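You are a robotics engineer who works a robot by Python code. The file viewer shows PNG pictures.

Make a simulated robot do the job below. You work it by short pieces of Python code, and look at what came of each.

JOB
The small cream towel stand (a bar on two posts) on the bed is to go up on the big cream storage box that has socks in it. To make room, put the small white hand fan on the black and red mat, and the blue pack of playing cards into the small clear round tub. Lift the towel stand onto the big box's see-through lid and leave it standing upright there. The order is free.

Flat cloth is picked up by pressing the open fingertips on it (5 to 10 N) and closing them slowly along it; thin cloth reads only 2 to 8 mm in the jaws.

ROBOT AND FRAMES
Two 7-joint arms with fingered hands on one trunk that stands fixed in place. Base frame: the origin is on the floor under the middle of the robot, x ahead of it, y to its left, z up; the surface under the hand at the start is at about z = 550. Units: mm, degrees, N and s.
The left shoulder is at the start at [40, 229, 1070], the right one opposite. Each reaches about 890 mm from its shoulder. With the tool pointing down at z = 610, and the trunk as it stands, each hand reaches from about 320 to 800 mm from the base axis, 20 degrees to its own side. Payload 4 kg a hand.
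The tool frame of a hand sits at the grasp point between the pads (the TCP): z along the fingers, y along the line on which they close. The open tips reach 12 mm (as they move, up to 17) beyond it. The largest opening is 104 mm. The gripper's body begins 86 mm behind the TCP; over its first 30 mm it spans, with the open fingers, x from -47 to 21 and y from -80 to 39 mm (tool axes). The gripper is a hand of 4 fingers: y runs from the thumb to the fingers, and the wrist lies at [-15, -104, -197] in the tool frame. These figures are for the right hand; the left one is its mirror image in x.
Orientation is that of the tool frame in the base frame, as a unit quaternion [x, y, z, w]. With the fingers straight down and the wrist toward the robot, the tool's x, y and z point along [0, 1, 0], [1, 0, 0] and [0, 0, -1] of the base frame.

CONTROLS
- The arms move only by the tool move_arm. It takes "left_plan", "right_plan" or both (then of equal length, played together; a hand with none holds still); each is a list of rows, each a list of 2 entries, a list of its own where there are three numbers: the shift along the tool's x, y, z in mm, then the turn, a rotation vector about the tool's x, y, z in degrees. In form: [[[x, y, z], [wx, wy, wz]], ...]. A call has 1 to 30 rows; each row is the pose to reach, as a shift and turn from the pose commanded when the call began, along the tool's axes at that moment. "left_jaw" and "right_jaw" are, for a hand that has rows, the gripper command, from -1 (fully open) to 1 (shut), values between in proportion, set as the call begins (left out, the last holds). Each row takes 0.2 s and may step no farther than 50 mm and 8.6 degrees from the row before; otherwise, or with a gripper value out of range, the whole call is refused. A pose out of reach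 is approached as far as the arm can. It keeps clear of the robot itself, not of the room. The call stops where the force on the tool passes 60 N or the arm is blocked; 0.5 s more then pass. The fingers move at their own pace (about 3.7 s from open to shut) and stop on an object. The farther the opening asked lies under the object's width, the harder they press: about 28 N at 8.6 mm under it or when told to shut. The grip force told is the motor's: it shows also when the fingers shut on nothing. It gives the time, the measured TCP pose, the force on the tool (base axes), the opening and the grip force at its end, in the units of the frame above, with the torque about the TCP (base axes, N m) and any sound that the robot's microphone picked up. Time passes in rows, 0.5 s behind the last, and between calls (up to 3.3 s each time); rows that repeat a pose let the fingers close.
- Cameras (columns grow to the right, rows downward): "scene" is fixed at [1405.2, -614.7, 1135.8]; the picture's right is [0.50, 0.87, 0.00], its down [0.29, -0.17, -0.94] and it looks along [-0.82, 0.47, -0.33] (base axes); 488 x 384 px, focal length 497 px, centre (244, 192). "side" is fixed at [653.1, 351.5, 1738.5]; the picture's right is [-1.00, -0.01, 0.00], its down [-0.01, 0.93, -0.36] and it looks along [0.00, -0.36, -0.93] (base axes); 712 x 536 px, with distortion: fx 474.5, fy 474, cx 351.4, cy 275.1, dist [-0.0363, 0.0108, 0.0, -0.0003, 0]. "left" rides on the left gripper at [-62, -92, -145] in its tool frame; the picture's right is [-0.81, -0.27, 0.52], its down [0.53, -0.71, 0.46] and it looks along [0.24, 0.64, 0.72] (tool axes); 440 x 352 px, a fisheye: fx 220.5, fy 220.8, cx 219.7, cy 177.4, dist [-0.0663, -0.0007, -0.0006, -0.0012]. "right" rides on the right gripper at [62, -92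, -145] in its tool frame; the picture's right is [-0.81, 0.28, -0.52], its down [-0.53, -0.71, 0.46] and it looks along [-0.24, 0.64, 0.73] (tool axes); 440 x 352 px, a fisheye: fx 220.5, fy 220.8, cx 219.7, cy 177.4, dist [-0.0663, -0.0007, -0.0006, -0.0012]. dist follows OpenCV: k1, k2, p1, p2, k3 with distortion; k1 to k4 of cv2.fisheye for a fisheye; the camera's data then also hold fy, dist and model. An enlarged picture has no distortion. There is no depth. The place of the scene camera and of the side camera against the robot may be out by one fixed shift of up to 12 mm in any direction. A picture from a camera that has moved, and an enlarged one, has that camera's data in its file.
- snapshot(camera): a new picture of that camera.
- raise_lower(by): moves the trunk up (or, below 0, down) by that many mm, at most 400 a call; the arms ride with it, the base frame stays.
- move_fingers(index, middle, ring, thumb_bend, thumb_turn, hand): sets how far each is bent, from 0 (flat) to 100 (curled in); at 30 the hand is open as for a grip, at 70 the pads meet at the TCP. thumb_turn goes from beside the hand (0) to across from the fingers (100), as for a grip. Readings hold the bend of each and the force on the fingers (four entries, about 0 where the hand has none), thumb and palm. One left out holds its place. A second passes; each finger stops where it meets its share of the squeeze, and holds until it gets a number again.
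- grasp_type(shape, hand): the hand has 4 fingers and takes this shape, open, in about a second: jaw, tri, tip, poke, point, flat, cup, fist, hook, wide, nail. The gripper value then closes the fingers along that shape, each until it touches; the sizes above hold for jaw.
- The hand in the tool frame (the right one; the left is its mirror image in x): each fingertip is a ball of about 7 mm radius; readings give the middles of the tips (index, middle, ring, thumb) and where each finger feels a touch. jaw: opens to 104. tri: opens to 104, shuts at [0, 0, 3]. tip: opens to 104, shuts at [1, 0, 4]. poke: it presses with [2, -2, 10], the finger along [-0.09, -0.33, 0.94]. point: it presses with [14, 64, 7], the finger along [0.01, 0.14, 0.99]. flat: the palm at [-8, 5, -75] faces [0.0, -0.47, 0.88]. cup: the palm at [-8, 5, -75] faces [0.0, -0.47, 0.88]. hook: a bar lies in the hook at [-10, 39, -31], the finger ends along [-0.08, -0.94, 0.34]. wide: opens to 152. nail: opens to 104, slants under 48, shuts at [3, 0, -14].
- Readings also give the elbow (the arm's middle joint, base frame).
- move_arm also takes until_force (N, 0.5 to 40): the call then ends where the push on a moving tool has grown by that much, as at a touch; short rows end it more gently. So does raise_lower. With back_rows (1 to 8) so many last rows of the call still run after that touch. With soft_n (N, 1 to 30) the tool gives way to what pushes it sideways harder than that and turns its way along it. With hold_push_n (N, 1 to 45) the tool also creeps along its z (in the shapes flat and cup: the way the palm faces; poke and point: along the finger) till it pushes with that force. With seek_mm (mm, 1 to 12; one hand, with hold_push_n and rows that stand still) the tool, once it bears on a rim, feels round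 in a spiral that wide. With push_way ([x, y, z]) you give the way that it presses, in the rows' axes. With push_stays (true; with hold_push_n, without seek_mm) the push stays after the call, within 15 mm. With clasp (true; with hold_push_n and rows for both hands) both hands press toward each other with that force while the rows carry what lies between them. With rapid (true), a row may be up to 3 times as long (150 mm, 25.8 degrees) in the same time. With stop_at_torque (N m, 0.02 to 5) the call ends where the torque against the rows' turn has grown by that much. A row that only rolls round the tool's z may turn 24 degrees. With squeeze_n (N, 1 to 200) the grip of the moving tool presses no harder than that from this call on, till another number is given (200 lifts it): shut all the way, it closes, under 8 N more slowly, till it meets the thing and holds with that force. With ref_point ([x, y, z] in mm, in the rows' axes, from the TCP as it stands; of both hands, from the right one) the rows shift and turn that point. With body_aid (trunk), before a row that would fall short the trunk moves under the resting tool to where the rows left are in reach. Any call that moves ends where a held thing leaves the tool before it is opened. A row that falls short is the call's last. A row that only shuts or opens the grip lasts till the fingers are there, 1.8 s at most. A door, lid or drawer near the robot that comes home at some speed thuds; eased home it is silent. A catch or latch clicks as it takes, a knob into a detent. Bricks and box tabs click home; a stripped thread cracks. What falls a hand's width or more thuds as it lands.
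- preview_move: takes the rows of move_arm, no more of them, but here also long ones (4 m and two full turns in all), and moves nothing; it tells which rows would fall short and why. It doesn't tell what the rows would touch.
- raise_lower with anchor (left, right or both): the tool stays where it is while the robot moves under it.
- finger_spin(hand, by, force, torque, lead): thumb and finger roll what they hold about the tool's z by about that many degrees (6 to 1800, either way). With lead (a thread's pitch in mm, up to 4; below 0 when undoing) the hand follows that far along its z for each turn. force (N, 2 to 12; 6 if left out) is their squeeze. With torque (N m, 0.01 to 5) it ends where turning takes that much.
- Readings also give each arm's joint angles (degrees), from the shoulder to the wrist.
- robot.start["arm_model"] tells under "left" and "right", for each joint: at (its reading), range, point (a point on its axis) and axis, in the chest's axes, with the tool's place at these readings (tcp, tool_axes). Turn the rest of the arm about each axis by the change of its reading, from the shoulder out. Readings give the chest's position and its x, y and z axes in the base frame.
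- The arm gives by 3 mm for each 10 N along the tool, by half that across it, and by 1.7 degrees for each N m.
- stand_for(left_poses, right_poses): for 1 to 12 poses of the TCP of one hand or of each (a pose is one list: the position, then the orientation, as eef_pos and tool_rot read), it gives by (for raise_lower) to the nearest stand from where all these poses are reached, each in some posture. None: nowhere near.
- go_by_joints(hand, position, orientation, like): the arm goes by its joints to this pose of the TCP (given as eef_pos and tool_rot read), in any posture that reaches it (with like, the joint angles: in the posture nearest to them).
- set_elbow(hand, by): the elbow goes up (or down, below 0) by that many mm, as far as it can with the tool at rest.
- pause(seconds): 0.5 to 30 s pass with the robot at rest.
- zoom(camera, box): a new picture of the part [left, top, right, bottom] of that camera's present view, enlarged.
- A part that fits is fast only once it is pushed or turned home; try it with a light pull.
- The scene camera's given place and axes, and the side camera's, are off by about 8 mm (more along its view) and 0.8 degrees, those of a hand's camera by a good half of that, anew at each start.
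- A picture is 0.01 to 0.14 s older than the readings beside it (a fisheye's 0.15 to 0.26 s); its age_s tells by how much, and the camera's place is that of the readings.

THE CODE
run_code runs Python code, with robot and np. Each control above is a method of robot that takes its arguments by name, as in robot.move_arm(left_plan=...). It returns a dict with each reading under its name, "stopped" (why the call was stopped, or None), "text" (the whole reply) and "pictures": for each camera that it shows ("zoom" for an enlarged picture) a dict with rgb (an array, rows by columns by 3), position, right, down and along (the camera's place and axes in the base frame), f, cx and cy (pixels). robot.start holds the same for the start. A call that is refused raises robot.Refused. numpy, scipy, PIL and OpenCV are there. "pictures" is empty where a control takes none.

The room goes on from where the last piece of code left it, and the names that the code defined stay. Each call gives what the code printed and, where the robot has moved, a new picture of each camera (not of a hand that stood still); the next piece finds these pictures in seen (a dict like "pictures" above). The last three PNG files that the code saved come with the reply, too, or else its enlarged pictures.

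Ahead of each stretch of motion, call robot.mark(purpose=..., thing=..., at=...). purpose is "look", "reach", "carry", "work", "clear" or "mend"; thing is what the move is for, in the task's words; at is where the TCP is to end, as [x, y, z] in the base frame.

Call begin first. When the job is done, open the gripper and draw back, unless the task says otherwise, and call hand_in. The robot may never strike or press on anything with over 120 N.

Request:
begin()

```text
The code runs in /workdir/runs/start0.
time_s: 0.0
left_eef_pos: [492.0, 140.2, 994.7]
left_tool_rot: [0.707, 0.707, 0.001, 0.0]
left_ft_force: [-0.9, -0.7, 0.5]
left_ft_torque: [-0.02, 0.05, -0.02]
left_gripper_width: 103.6
left_grip_force: 0.1
left_shape: jaw
left_bend: [30.0, 30.0, 30.0, 30.0, 97.0]
left_finger forces: [0.0, 0.0, 0.0, 0.0, 0.1, 0.1]
left_fingertips: [[-6.1, 58.8, 2.4], [10.9, 59.0, 3.6], [28.9, 60.0, 0.2], [-0.7, -58.7, 1.3]]
left_joint angles: [74.2, 34.5, -46.1, 124.3, 56.0, -116.3, 64.5]
left_elbow: [331.2, 407.9, 1010.6]
right_eef_pos: [538.2, -361.0, 992.9]
right_tool_rot: [0.707, 0.707, -0.002, 0.001]
right_ft_force: [0.1, -0.4, -0.3]
right_ft_torque: [-0.02, 0.02, -0.03]
right_gripper_width: 103.6
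right_grip_force: 0.1
right_shape: jaw
right_bend: [30.0, 30.0, 30.0, 30.0, 97.0]
right_finger forces: [0.1, 0.0, 0.1, 0.0, 0.0, 0.0]
right_fingertips: [[6.1, 57.7, 2.7], [-11.7, 58.4, 4.0], [-28.2, 58.7, 0.2], [0.3, -59.3, 1.8]]
right_joint angles: [60.8, 60.2, -28.6, 110.8, 63.6, -97.5, 32.2]
right_elbow: [215.0, -522.6, 1003.2]
trunk travel left (down, up): [-275.0, 232.0]
chest position: [13.4, -1.0, 1070.1]
chest axes: [[0.9999, -0.0002, -0.0136], [0.0002, 1.0, 0.0], [0.0136, 0.0, 0.9999]]
at 0 s; pictures: scene, right, left, side
```

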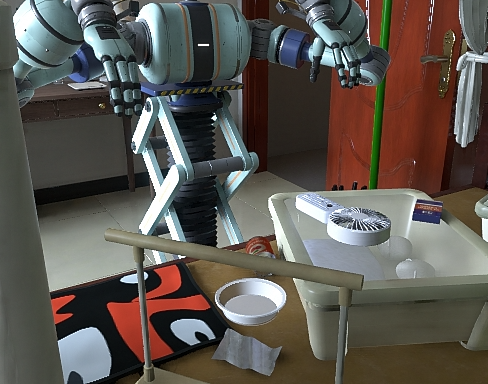

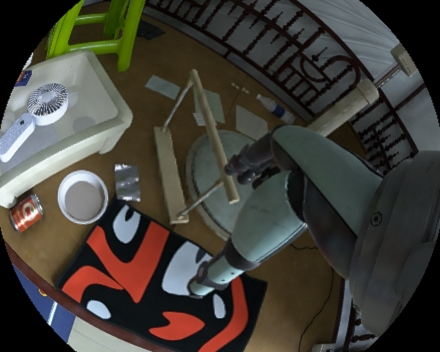

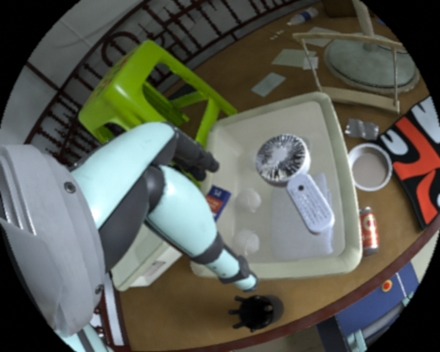

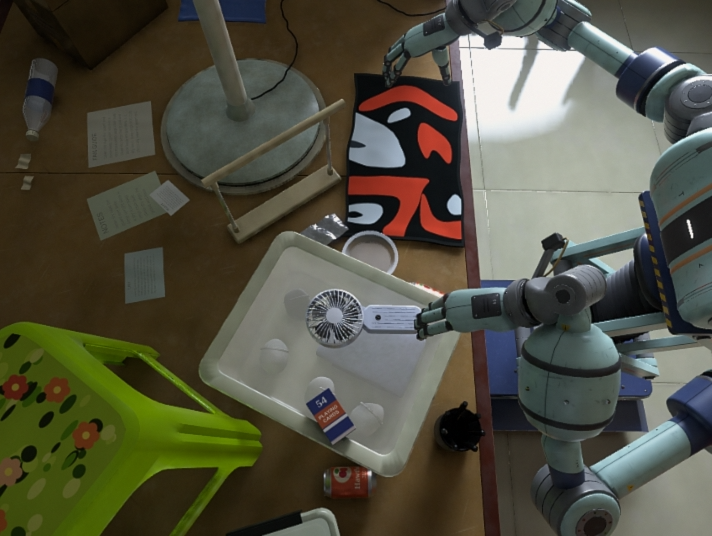

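```python
import numpy as np, cv2
from PIL import Image
S=robot.start
print(S.keys())
for k,p in S['pictures'].items():
    print(k,{a:(b if a!='rgb' else b.shape) for a,b in p.items()})
print(S['arm_model'])
z=robot.zoom(camera='side',box=[190,215,480,485])
print({a:(b if a!='rgb' else b.shape) for a,b in z['pictures']['zoom'].items()})
z=robot.zoom(camera='side',box=[180,60,480,290])
z=robot.zoom(camera='scene',box=[250,170,488,370])
```

```text
dict_keys(['stopped', 'text', 'time_s', 'left_eef_pos', 'left_tool_rot', 'left_ft_force', 'left_ft_torque', 'left_gripper_width', 'left_grip_force', 'left_shape', 'left_bend', 'left_finger forces', 'left_fingertips', 'left_joint angles', 'left_elbow', 'right_eef_pos', 'right_tool_rot', 'right_ft_force', 'right_ft_torque', 'right_gripper_width', 'right_grip_force', 'right_shape', 'right_bend', 'right_finger forces', 'right_fingertips', 'right_joint angles', 'right_elbow', 'trunk travel left (down, up)', 'chest position', 'chest axes', 'pictures', 'arm_model'])
scene {'position': array([1405.2, -614.7, 1135.8]), 'right': array([0.4995, 0.8663, 0.    ]), 'down': array([ 0.2888, -0.1665, -0.9428]), 'along': array([-0.8167,  0.4709, -0.3334]), 'f': 496.9, 'cx': 244.0, 'cy': 192.0, 'age_s': 0.021, 'rgb': (384, 488, 3)}
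right {'position': array([ 446.2, -298.4, 1136.5]), 'right': array([ 0.2756, -0.809 ,  0.5192]), 'down': array([-0.7137, -0.5339, -0.4534]), 'along': array([ 0.644 , -0.2456, -0.7245]), 'f': 220.5, 'cx': 219.7, 'cy': 177.4, 'fy': 220.8, 'dist': array([-0.0663, -0.0007, -0.0006, -0.0012]), 'model': 'fisheye', 'age_s': 0.208, 'rgb': (352, 440, 3)}
left {'position': array([ 399.6,   76.9, 1139.2]), 'right': array([-0.2749, -0.8095, -0.5188]), 'down': array([-0.7131,  0.5336, -0.4547]), 'along': array([ 0.6449,  0.245 , -0.7239]), 'f': 220.5, 'cx': 219.7, 'cy': 177.4, 'fy': 220.8, 'dist': array([-0.0663, -0.0007, -0.0006, -0.0012]), 'model': 'fisheye', 'age_s': 0.169, 'rgb': (352, 440, 3)}
side {'position': array([ 653.1,  351.5, 1738.5]), 'right': array([-0.9999, -0.0133,  0.    ]), 'down': array([-0.0124,  0.9329, -0.36  ]), 'along': array([ 0.0048, -0.36  , -0.9329]), 'f': 474.5, 'cx': 351.4, 'cy': 275.1, 'fy': 474.0, 'dist': array([-0.0363,  0.0108,  0.    , -0.0003,  0.    ]), 'model': 'radial', 'age_s': 0.033, 'rgb': (536, 712, 3)}
{'left': {'at': [74.21, 34.47, -46.13, 124.28, 55.96, -116.33, 64.51], 'range': [[-66.0, 170.0], [-23.0, 147.0], [-147.0, 147.0], [2.0, 144.0], [-164.0, 164.0], [-115.0, 115.0], [-172.0, 172.0]], 'point': [[25.5, 157.9, 0.7], [25.5, 228.9, 0.7], [107.8, 287.4, -21.4], [317.3, 405.8, -55.7], [349.7, 328.1, 7.7], [355.1, 154.4, 133.4], [389.4, 154.5, 90.4]], 'axis': [[0.0, -1.0, 0.0], [0.259, 0.0, 0.9659], [-0.7963, -0.566, 0.2136], [0.1921, -0.5713, -0.7979], [-0.0255, 0.8099, -0.586], [-0.7054, -0.4299, -0.5635], [-0.6235, -0.0016, 0.7818]], 'slides': [False, False, False, False, False, False, False], 'tcp': [465.0, 139.7, -60.9], 'tool_axes': [[-0.0007, 1.0, 0.0015], [0.9996, 0.0007, 0.0275], [0.0275, 0.0015, -0.9996]]}, 'right': {'at': [60.83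, 60.17, -28.57, 110.82, 63.57, -97.48, 32.19], 'range': [[-66.0, 170.0], [-23.0, 147.0], [-147.0, 147.0], [2.0, 144.0], [-164.0, 164.0], [-115.0, 115.0], [-172.0, 172.0]], 'point': [[25.5, -157.9, 0.7], [25.5, -228.9, 0.7], [70.7, -318.5, -23.7], [200.0, -520.5, -63.3], [279.1, -489.0, -1.0], [402.6, -375.2, 132.4], [436.8, -375.3, 89.3]], 'axis': [[0.0, -1.0, 0.0], [-0.4755, 0.0, -0.8797], [0.4376, -0.8675, -0.2365], [-0.4428, -0.4368, 0.783], [0.576, 0.5307, 0.6218], [0.4183, -0.8448, 0.3337], [0.6215, -0.0017, -0.7834]], 'slides': [False, False, False, False, False, False, False], 'tcp': [511.9, -360.7, -62.2], 'tool_axes': [[-0.001, 1.0, -0.003], [0.9997, 0.0011, 0.0248], [0.0249, -0.003, -0.9997]]}}
{'position': array([ 653.1,  351.5, 1738.5]), 'right': array([-0.9999, -0.0133,  0.    ]), 'down': array([-0.0124,  0.9329, -0.36  ]), 'along': array([ 0.0048, -0.36  , -0.9329]), 'f': 937.5, 'cx': 388.8, 'cy': 119.3, 'age_s': 0.033, 'rgb': (539, 712, 3)}
at 0 s; pictures: 002_zoom.png, 003_zoom.png, 004_zoom.png
```

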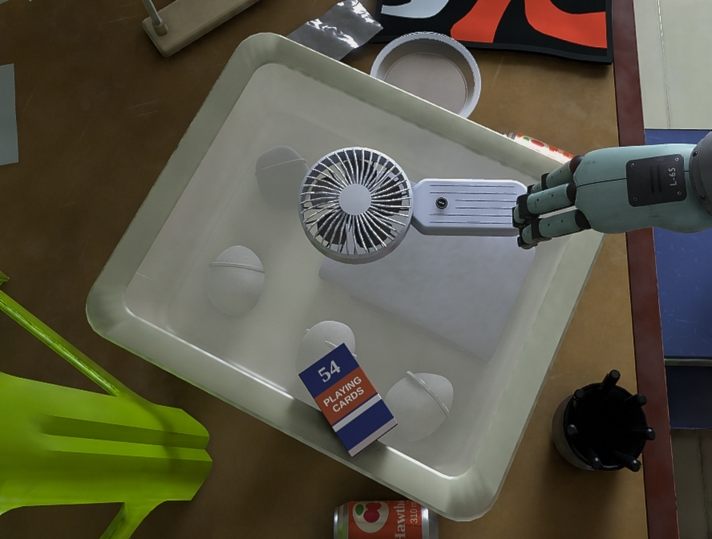

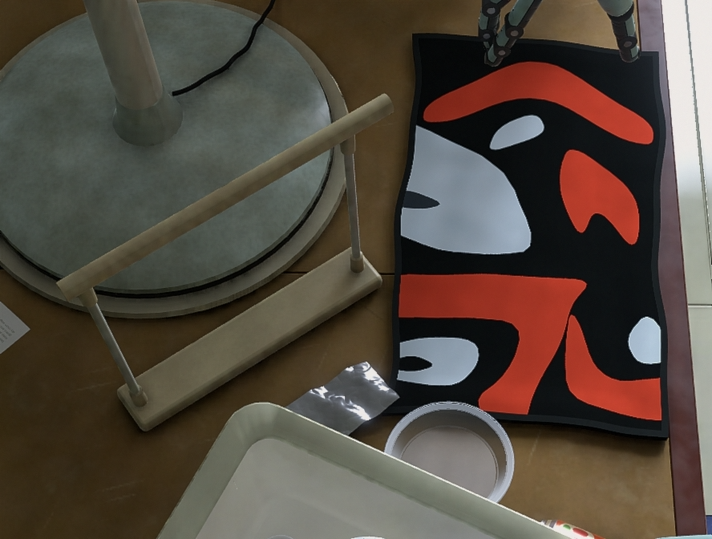

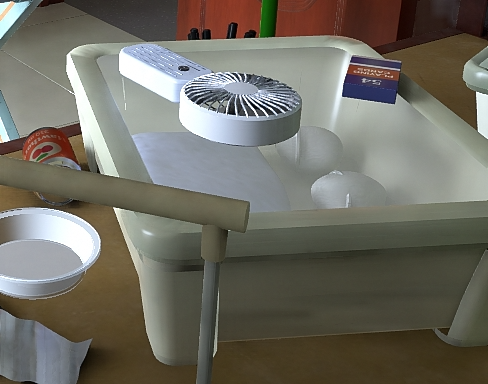

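```python
from scipy.spatial.transform import Rotation as Rot
from scipy.optimize import least_squares
np.set_printoptions(precision=2,suppress=True,linewidth=160)
def ray(p,u,v):
    fx=p['f'];fy=p.get('fy',fx)
    K=np.array([[fx,0,p['cx']],[0,fy,p['cy']],[0,0,1.]])
    pt=np.array([[[u,v]]],float)
    if p.get('model')=='fisheye':
        x,y=cv2.fisheye.undistortPoints(pt,K,np.array(p['dist'],float))[0,0]
    elif 'dist' in p:
        x,y=cv2.undistortPoints(pt,K,np.array(p['dist'],float))[0,0]
    else: x,y=(u-p['cx'])/fx,(v-p['cy'])/fy
    d=x*p['right']+y*p['down']+p['along']
    return np.array(p['position'],float),d/np.linalg.norm(d)
def proj(p,X):
    X=np.atleast_2d(np.array(X,float))-p['position']
    c=np.stack([X@p['right'],X@p['down'],X@p['along']],1)
    fx=p['f'];fy=p.get('fy',fx)
    if p.get('model')=='fisheye':
        r=np.hypot(c[:,0],c[:,1]);th=np.arctan2(r,c[:,2]);k=p['dist']
        td=th*(1+k[0]*th**2+k[1]*th**4+k[2]*th**6+k[3]*th**8)
        x=c[:,0]/r*td;y=c[:,1]/r*td
    else:
        x=c[:,0]/c[:,2];y=c[:,1]/c[:,2]
        if 'dist' in p:
            k=p['dist'];r2=x*x+y*y;m=1+k[0]*r2+k[1]*r2**2+k[4]*r2**3
            x,y=x*m+2*k[2]*x*y+k[3]*(r2+2*x*x),y*m+k[2]*(r2+2*y*y)+2*k[3]*x*y
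    return np.stack([x*fx+p['cx'],y*fy+p['cy']],1)
def onz(p,u,v,z):
    o,d=ray(p,u,v);return o+d*(z-o[2])/d[2]
def tri(*obs):
    A=np.zeros((3,3));b=np.zeros(3);rs=[]
    for p,u,v in obs:
        o,d=ray(p,u,v);M=np.eye(3)-np.outer(d,d);A+=M;b+=M@o;rs.append((o,M))
    X=np.linalg.solve(A,b)
    return X,[round(float(np.linalg.norm(M@(X-o))),1) for o,M in rs]
Z={}
def zoom(name,cam,box):
    Z[name]=robot.zoom(camera=cam,box=box)['pictures']['zoom'];return Z[name]
def show(p,name,scale=1,pts=None,gain=1):
    im=np.clip(p['rgb'].astype(float)*gain,0,255).astype(np.uint8)
    if scale!=1: im=cv2.resize(im,None,fx=scale,fy=scale,interpolation=cv2.INTER_CUBIC)
    im=np.ascontiguousarray(im)
    if pts is not None:
        for u,v in proj(p,pts):
            cv2.circle(im,(int(round((u+.5)*scale-.5)),int(round((v+.5)*scale-.5))),2,(0,255,0),-1)
    Image.fromarray(im).save(name+'.png')
P0=S['pictures']
zoom('Lfan','left',[235,120,355,245]);zoom('Rfan','right',[0,60,130,170]);zoom('Lcard','left',[180,170,260,235])
for k in ['Lfan','Rfan','Lcard']:
    show(Z[k],k,2); print({a:(b if a!='rgb' else b.shape) for a,b in Z[k].items()})
```

```text
{'position': array([ 399.6,   76.9, 1139.2]), 'right': array([-0.27, -0.81, -0.52]), 'down': array([-0.71,  0.53, -0.45]), 'along': array([ 0.64,  0.24, -0.72]), 'f': 624.3, 'cx': -41.9, 'cy': 200.3, 'age_s': 0.169, 'rgb': (440, 440, 3)}
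{'position': array([ 446.2, -298.4, 1136.5]), 'right': array([ 0.28, -0.81,  0.52]), 'down': array([-0.71, -0.53, -0.45]), 'along': array([ 0.64, -0.25, -0.72]), 'f': 208.7, 'cx': 447.4, 'cy': 447.4, 'age_s': 0.208, 'rgb': (440, 440, 3)}
{'position': array([ 399.6,   76.9, 1139.2]), 'right': array([-0.27, -0.81, -0.52]), 'down': array([-0.71,  0.53, -0.45]), 'along': array([ 0.64,  0.24, -0.72]), 'f': 1162.4, 'cx': 218.3, 'cy': 81.7, 'age_s': 0.169, 'rgb': (440, 440, 3)}
at 0 s; pictures: Lfan.png, Rfan.png, Lcard.png
```

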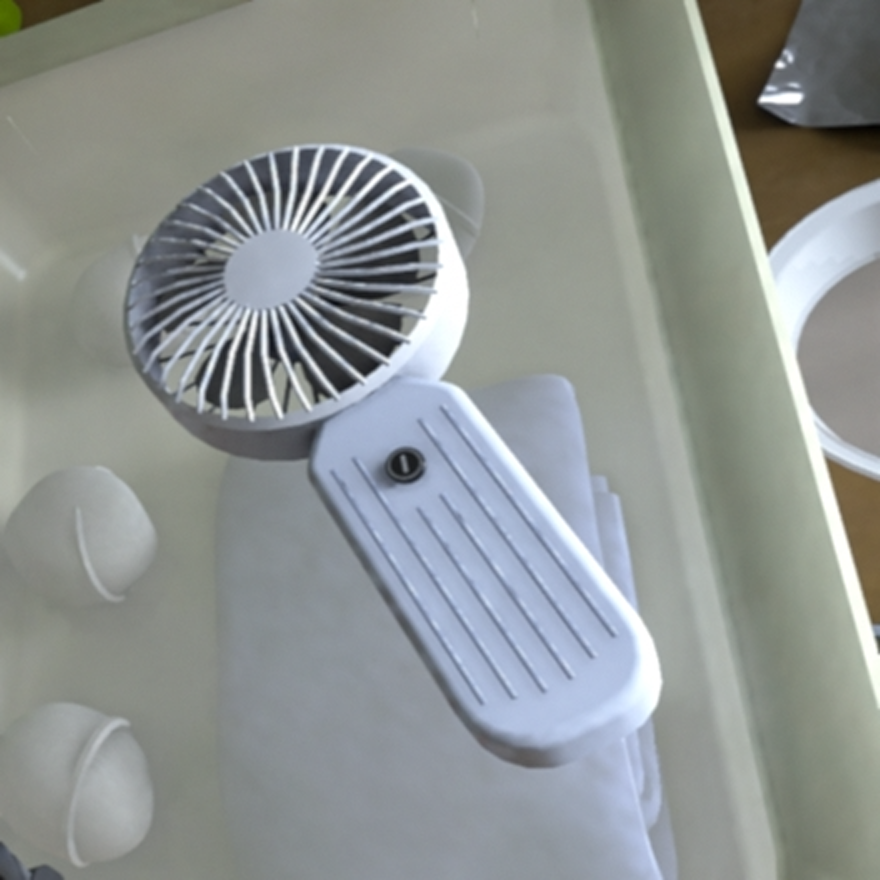

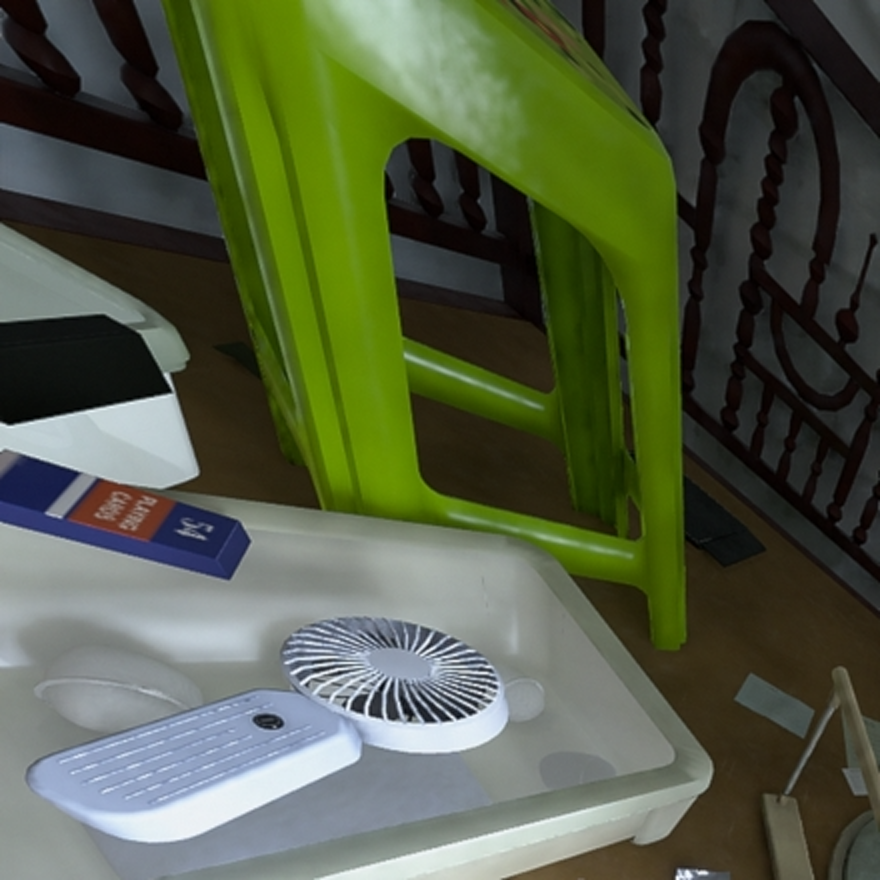

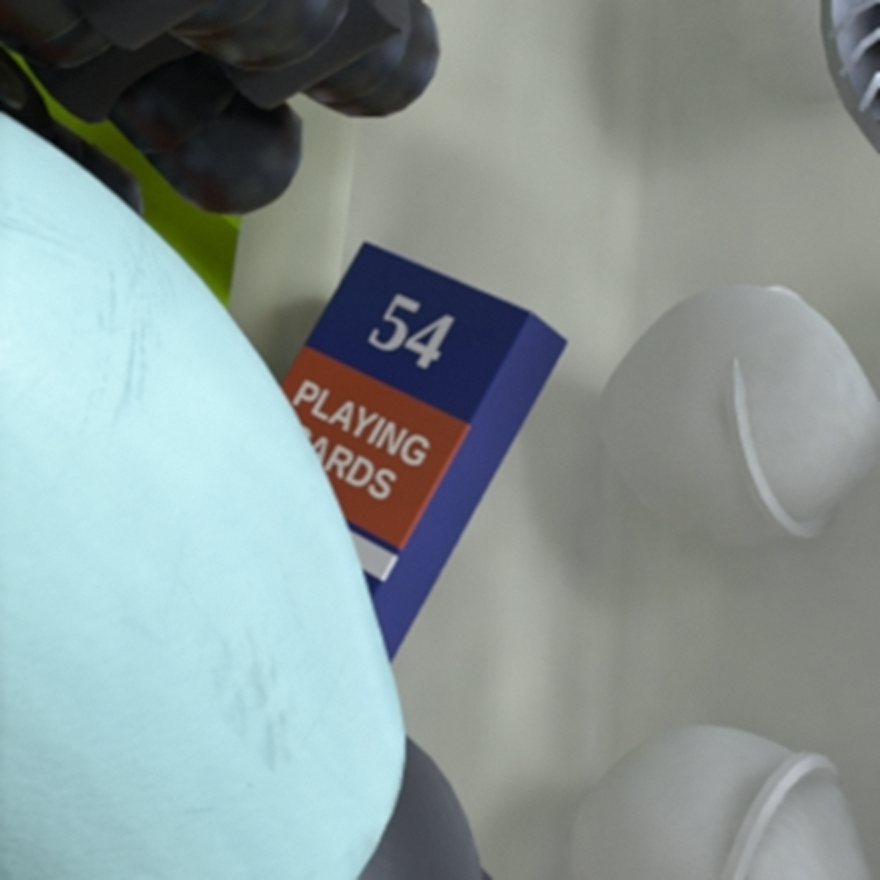

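```python
zoom('Dcard','side',[270,370,390,460]);zoom('Dfan','side',[295,265,435,370]);zoom('Ccard','scene',[385,180,467,244])
for k in ['Dcard','Dfan']:
    show(Z[k],k,1)
show(Z['Ccard'],'Ccard',2)
```

```text
at 0 s; pictures: Dcard.png, Dfan.png, Ccard.png
```

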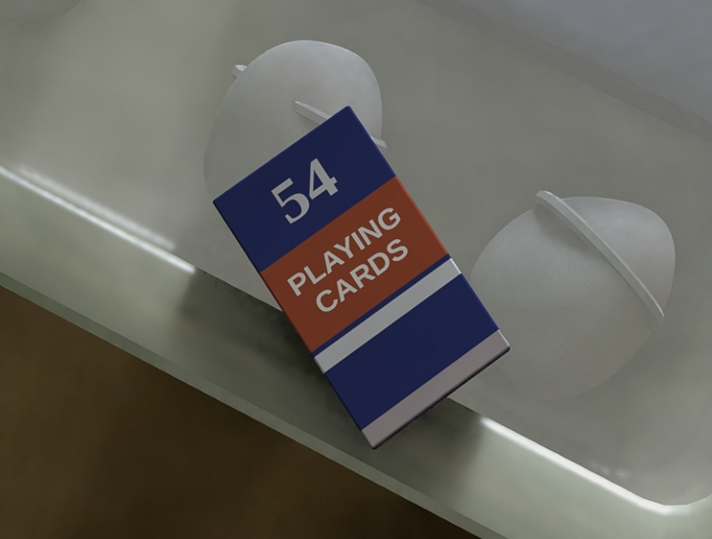

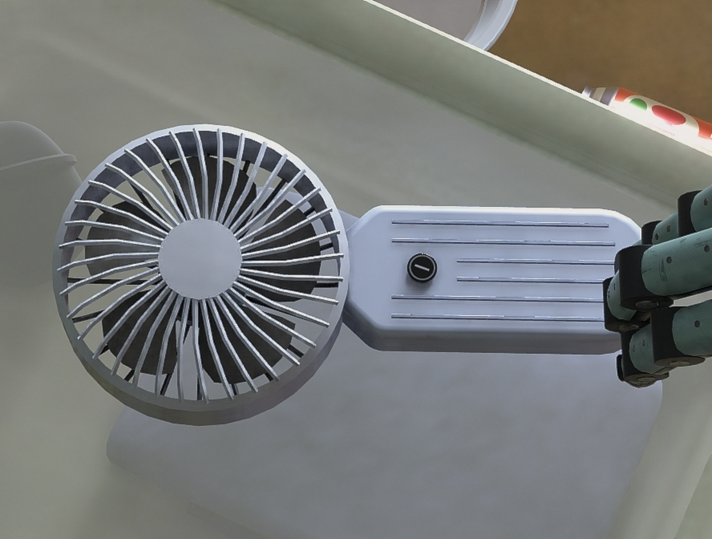

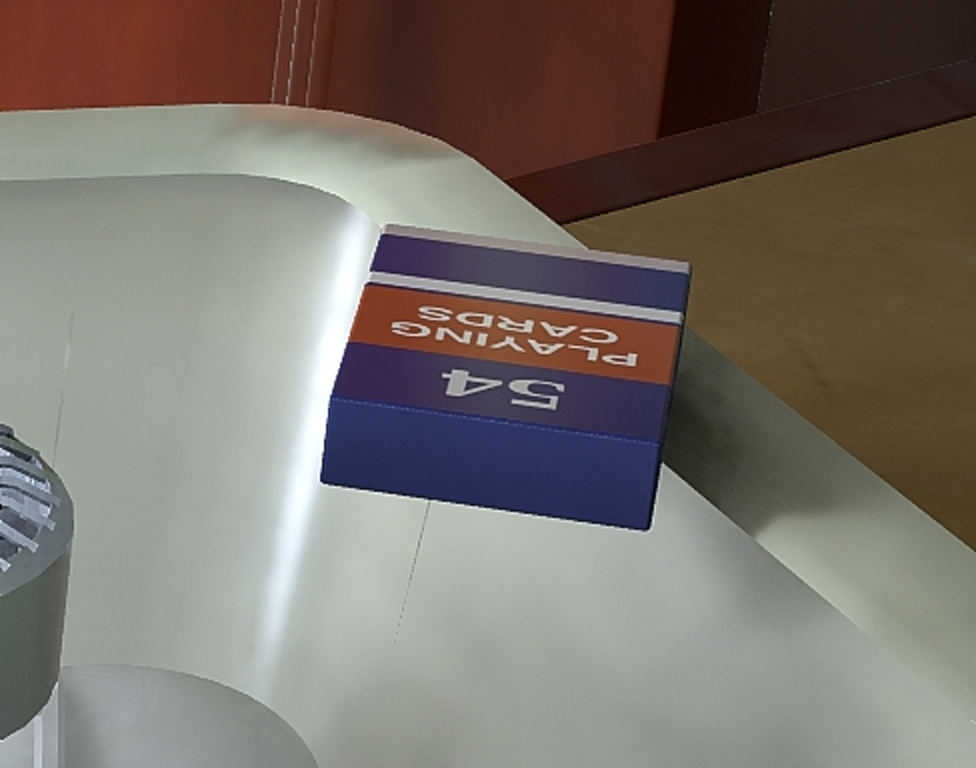

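```python
zoom('Cfan','scene',[288,175,400,263]);zoom('Ctub','scene',[205,265,300,340]);zoom('Dtub','side',[310,205,430,295])
show(Z['Cfan'],'Cfan',2);show(Z['Ctub'],'Ctub',2);show(Z['Dtub'],'Dtub',1)
```

```text
at 0 s; pictures: Cfan.png, Ctub.png, Dtub.png
```

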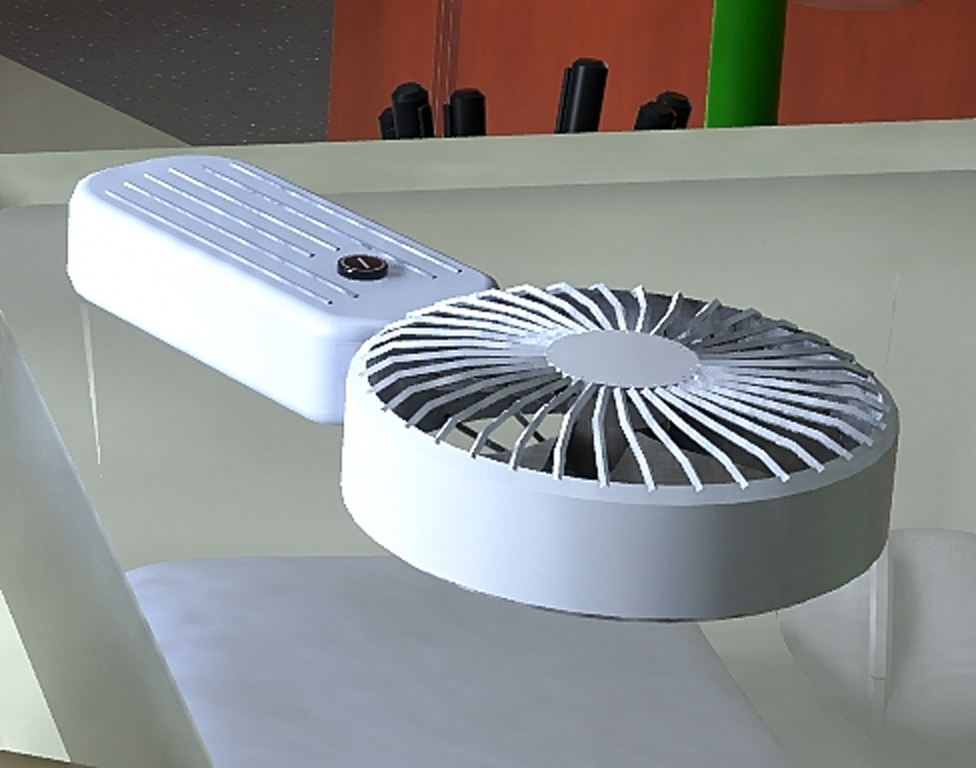

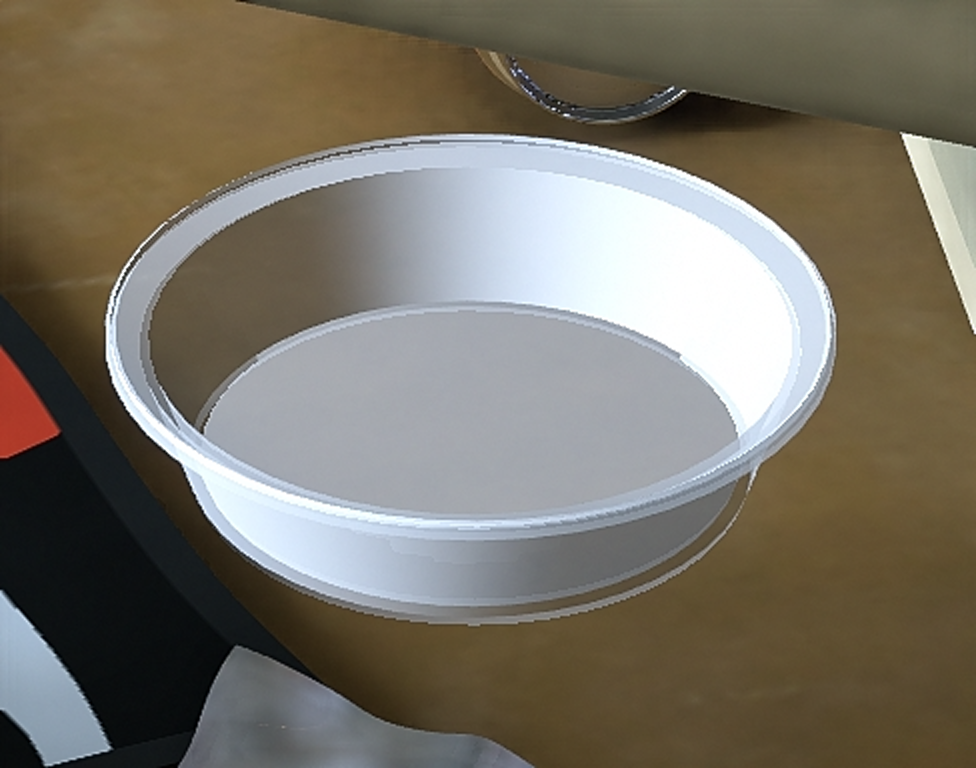

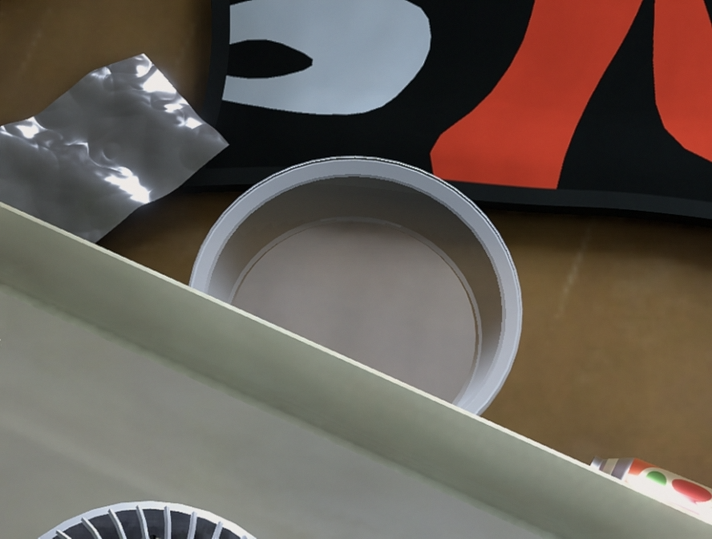

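```python
zoom('Cst','scene',[95,170,375,384]);zoom('Dst','side',[175,90,385,250]);zoom('Rst','right',[120,60,280,235])
show(Z['Cst'],'Cst',2,gain=1.2);show(Z['Dst'],'Dst',1.5,gain=1.5);show(Z['Rst'],'Rst',2,gain=1.5)
```

```text
at 0 s; pictures: Cst.png, Dst.png, Rst.png
```

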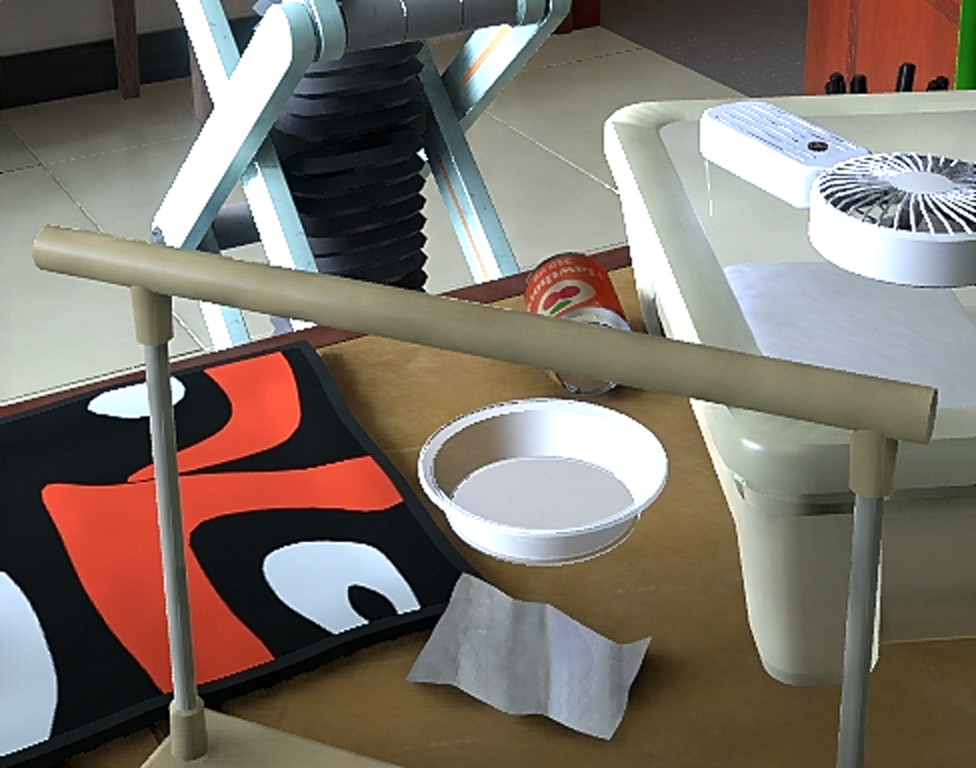

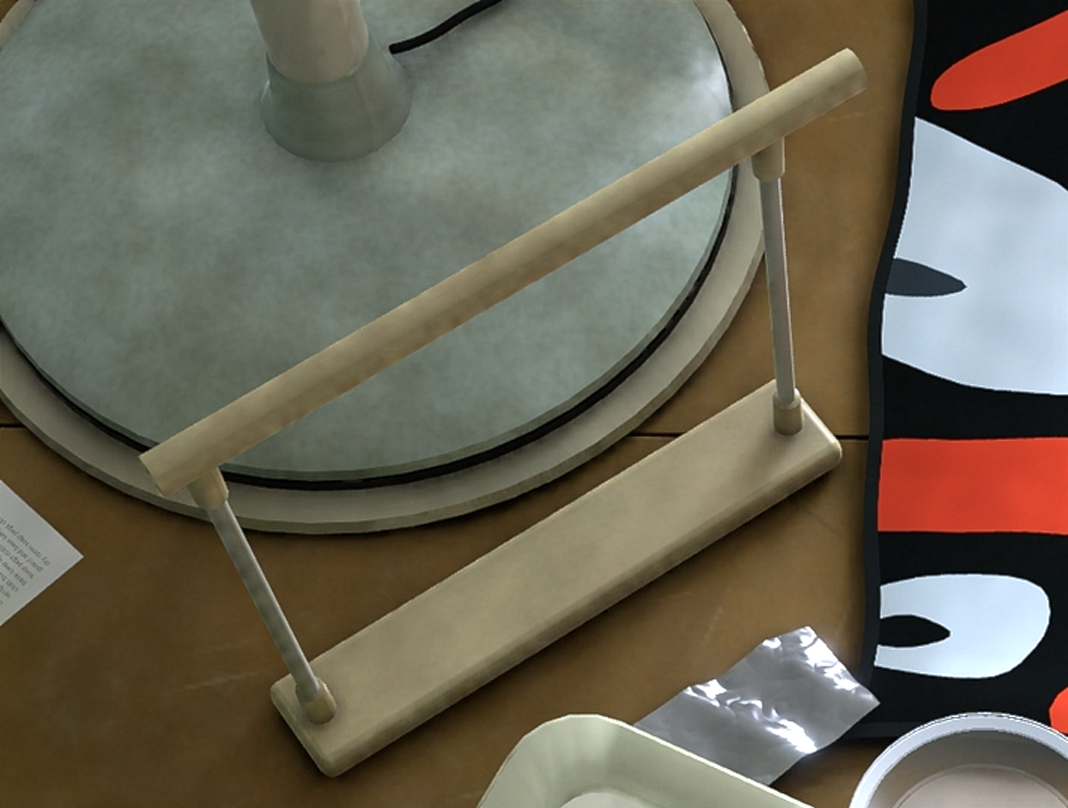

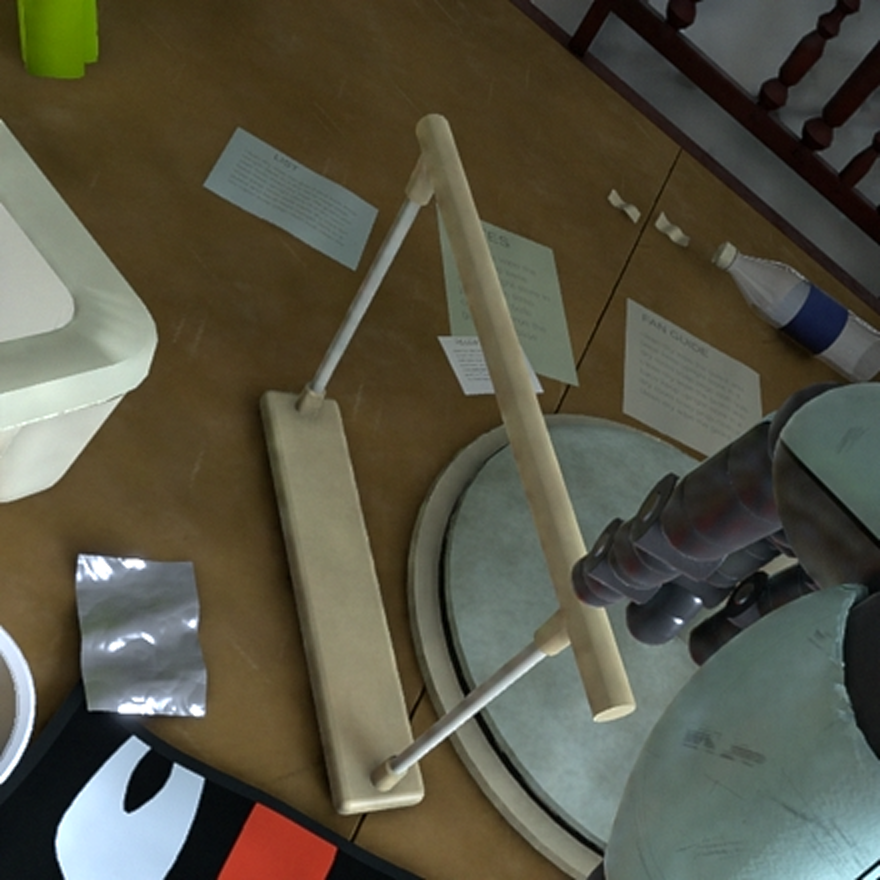

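```python
zoom('Rtub','right',[45,150,150,240]);zoom('Ltub','left',[335,105,415,200]);zoom('Lst','left',[285,25,410,120])
show(Z['Rtub'],'Rtub',2,gain=1.2);show(Z['Ltub'],'Ltub',2,gain=1.2);show(Z['Lst'],'Lst',2,gain=1.5)
```

```text
at 0 s; pictures: Rtub.png, Ltub.png, Lst.png
```

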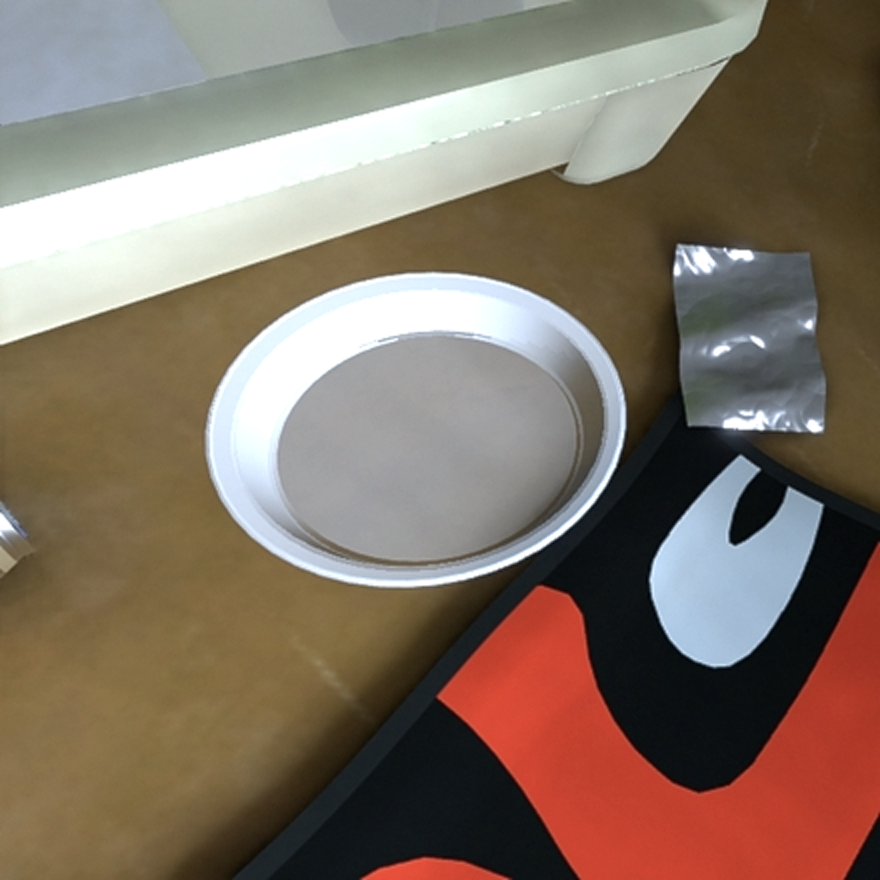

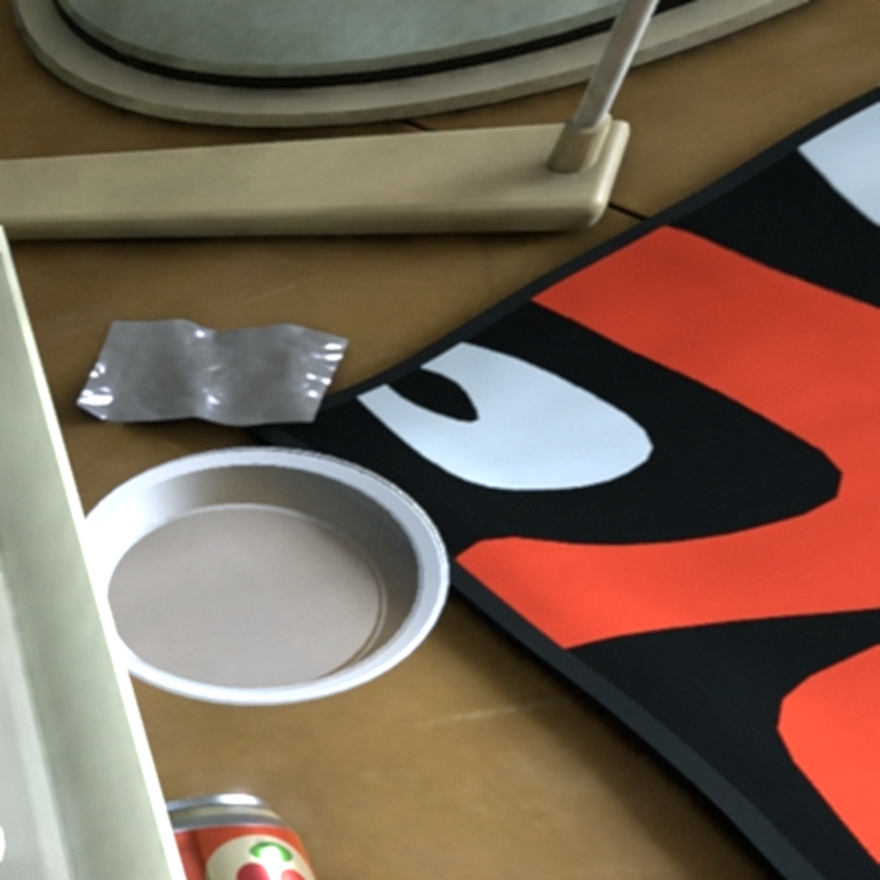

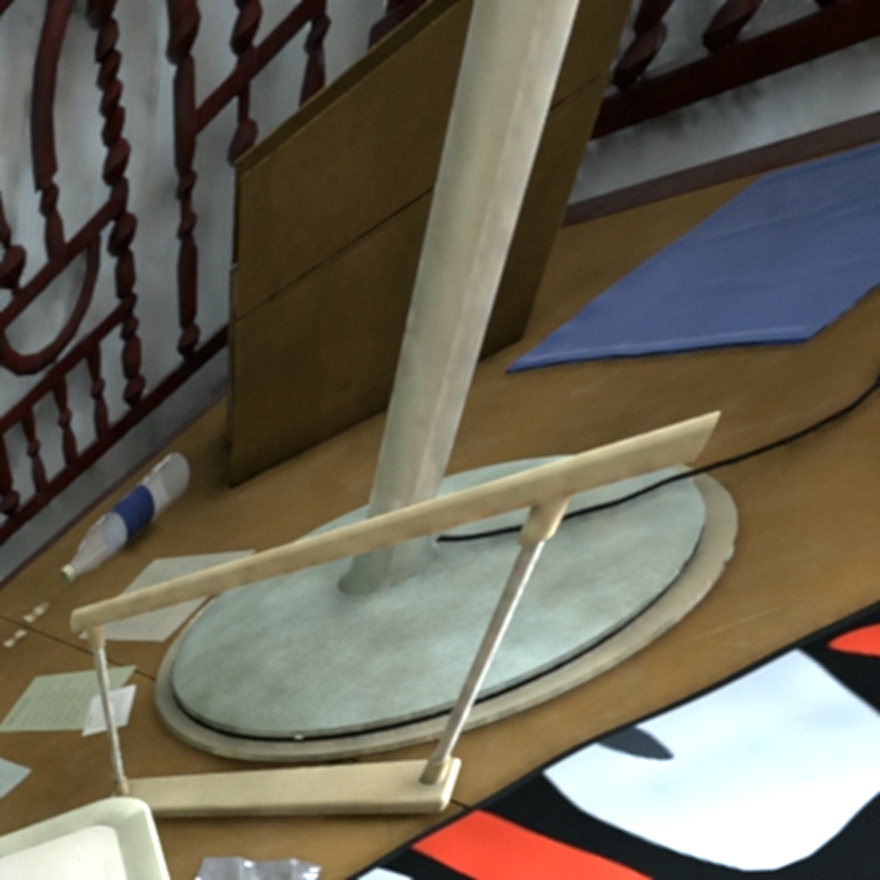

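```python
def pose(r,h): return np.array(r[h+'_eef_pos'],float),Rot.from_quat(r[h+'_tool_rot'])
def tips(r,h):
    p,R=pose(r,h);return p+R.apply(np.array(r[h+'_fingertips']))
tl,tr=tips(S,'left'),tips(S,'right')
zoom('DhR','side',[365,20,475,105]);zoom('ChR','scene',[85,55,175,125]);zoom('ChL','scene',[295,25,385,95])
show(Z['DhR'],'DhR',1,pts=tr,gain=1.8);show(Z['ChR'],'ChR',2,pts=tr,gain=1.3);show(Z['ChL'],'ChL',2,pts=tl,gain=1.3)
print(proj(Z['DhR'],tr),proj(Z['ChR'],tr)*2,proj(Z['ChL'],tl)*2)
```

```text
[[132.38 398.73]
 [129.37 358.81]
 [128.62 310.77]
 [491.9  386.01]] [[563.45 585.86]
 [452.73 604.76]
 [344.68 589.24]
 [309.59 478.97]] [[535.88 656.42]
 [600.   656.94]
 [671.13 634.97]
 [203.23 590.65]]
at 0 s; pictures: DhR.png, ChR.png, ChL.png
```

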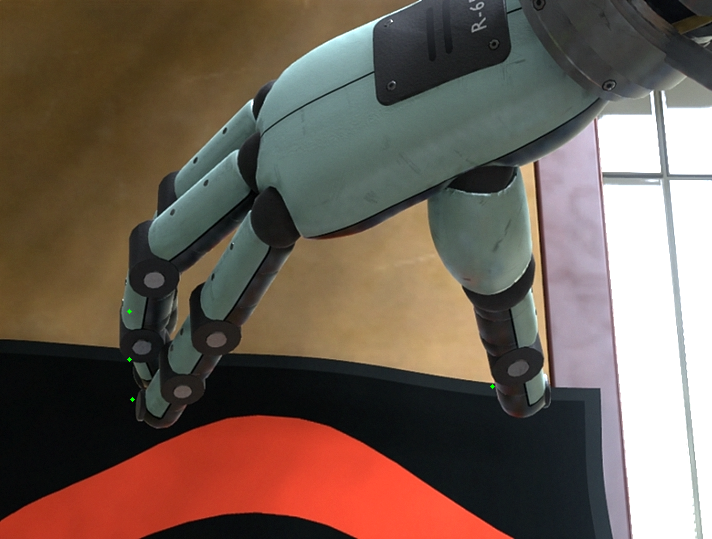

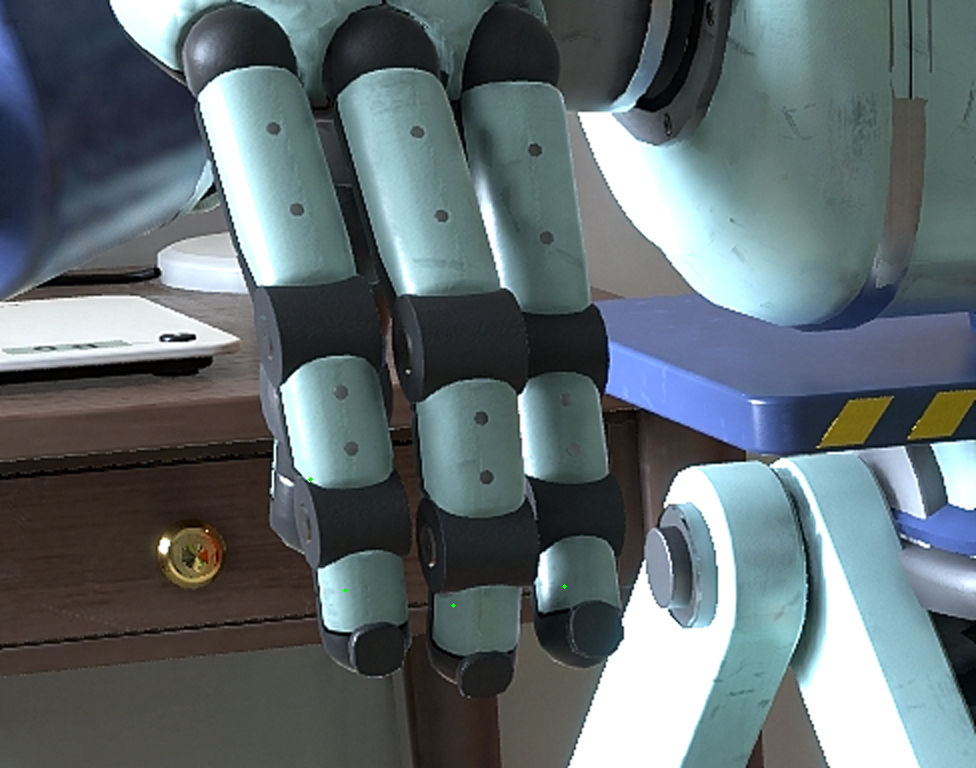

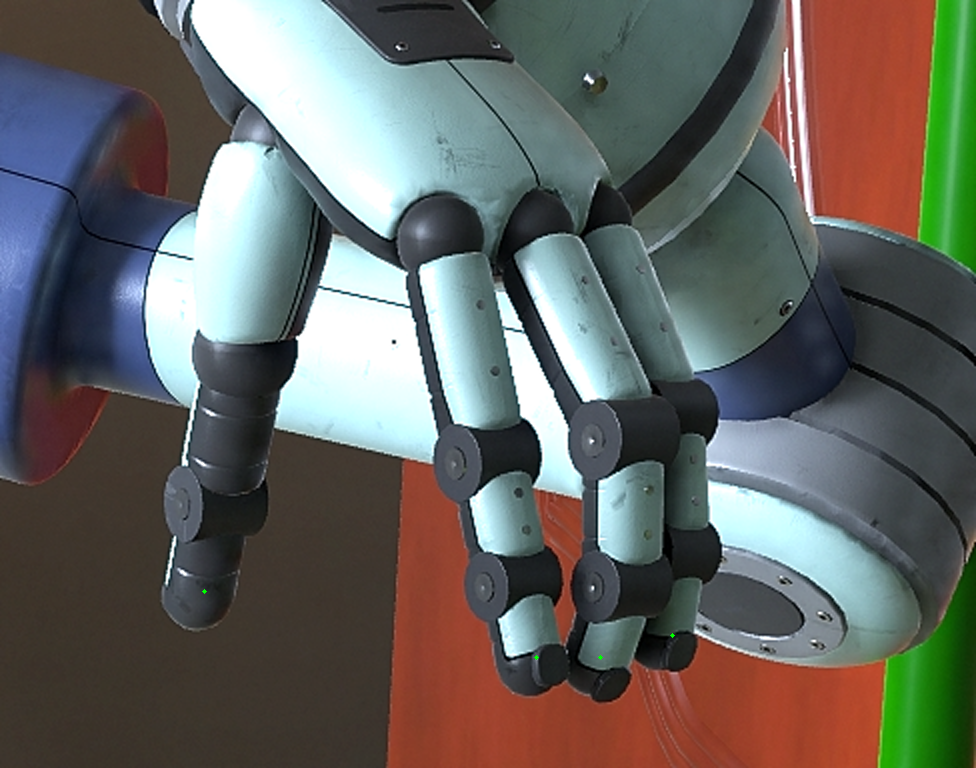

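```python
zoom('LhL','left',[225,260,275,305]);zoom('RhR','right',[175,265,225,310]);zoom('DhL','side',[400,275,510,360])
show(Z['LhL'],'LhL',1,pts=tl,gain=1.8);show(Z['RhR'],'RhR',1,pts=tr,gain=1.8);show(Z['DhL'],'DhL',1,pts=tl,gain=1.5)
print(proj(Z['LhL'],tl),proj(Z['RhR'],tr),proj(Z['DhL'],tl))
print(proj(Z['Lcard'],tl)*2,proj(Z['Rst'],tr)*2)
```

```text
[[-100.96 -657.69]
 [-186.67 -593.32]
 [-293.66 -545.19]
 [ 141.45  197.82]] [[ 452.56 -692.99]
 [ 542.94 -627.97]
 [ 643.21 -583.09]
 [ 212.06  162.57]] [[106.74 259.65]
 [107.73 324.68]
 [108.06 390.02]
 [564.25 284.68]]
[[ 311.73   50.93]
 [ 176.89  152.19]
 [   8.54  227.92]
 [ 693.13 1396.95]] [[ 599.73  568.71]
 [ 655.79  609.04]
 [ 717.99  636.88]
 [ 450.54 1099.42]]
at 0 s; pictures: LhL.png, RhR.png, DhL.png
```

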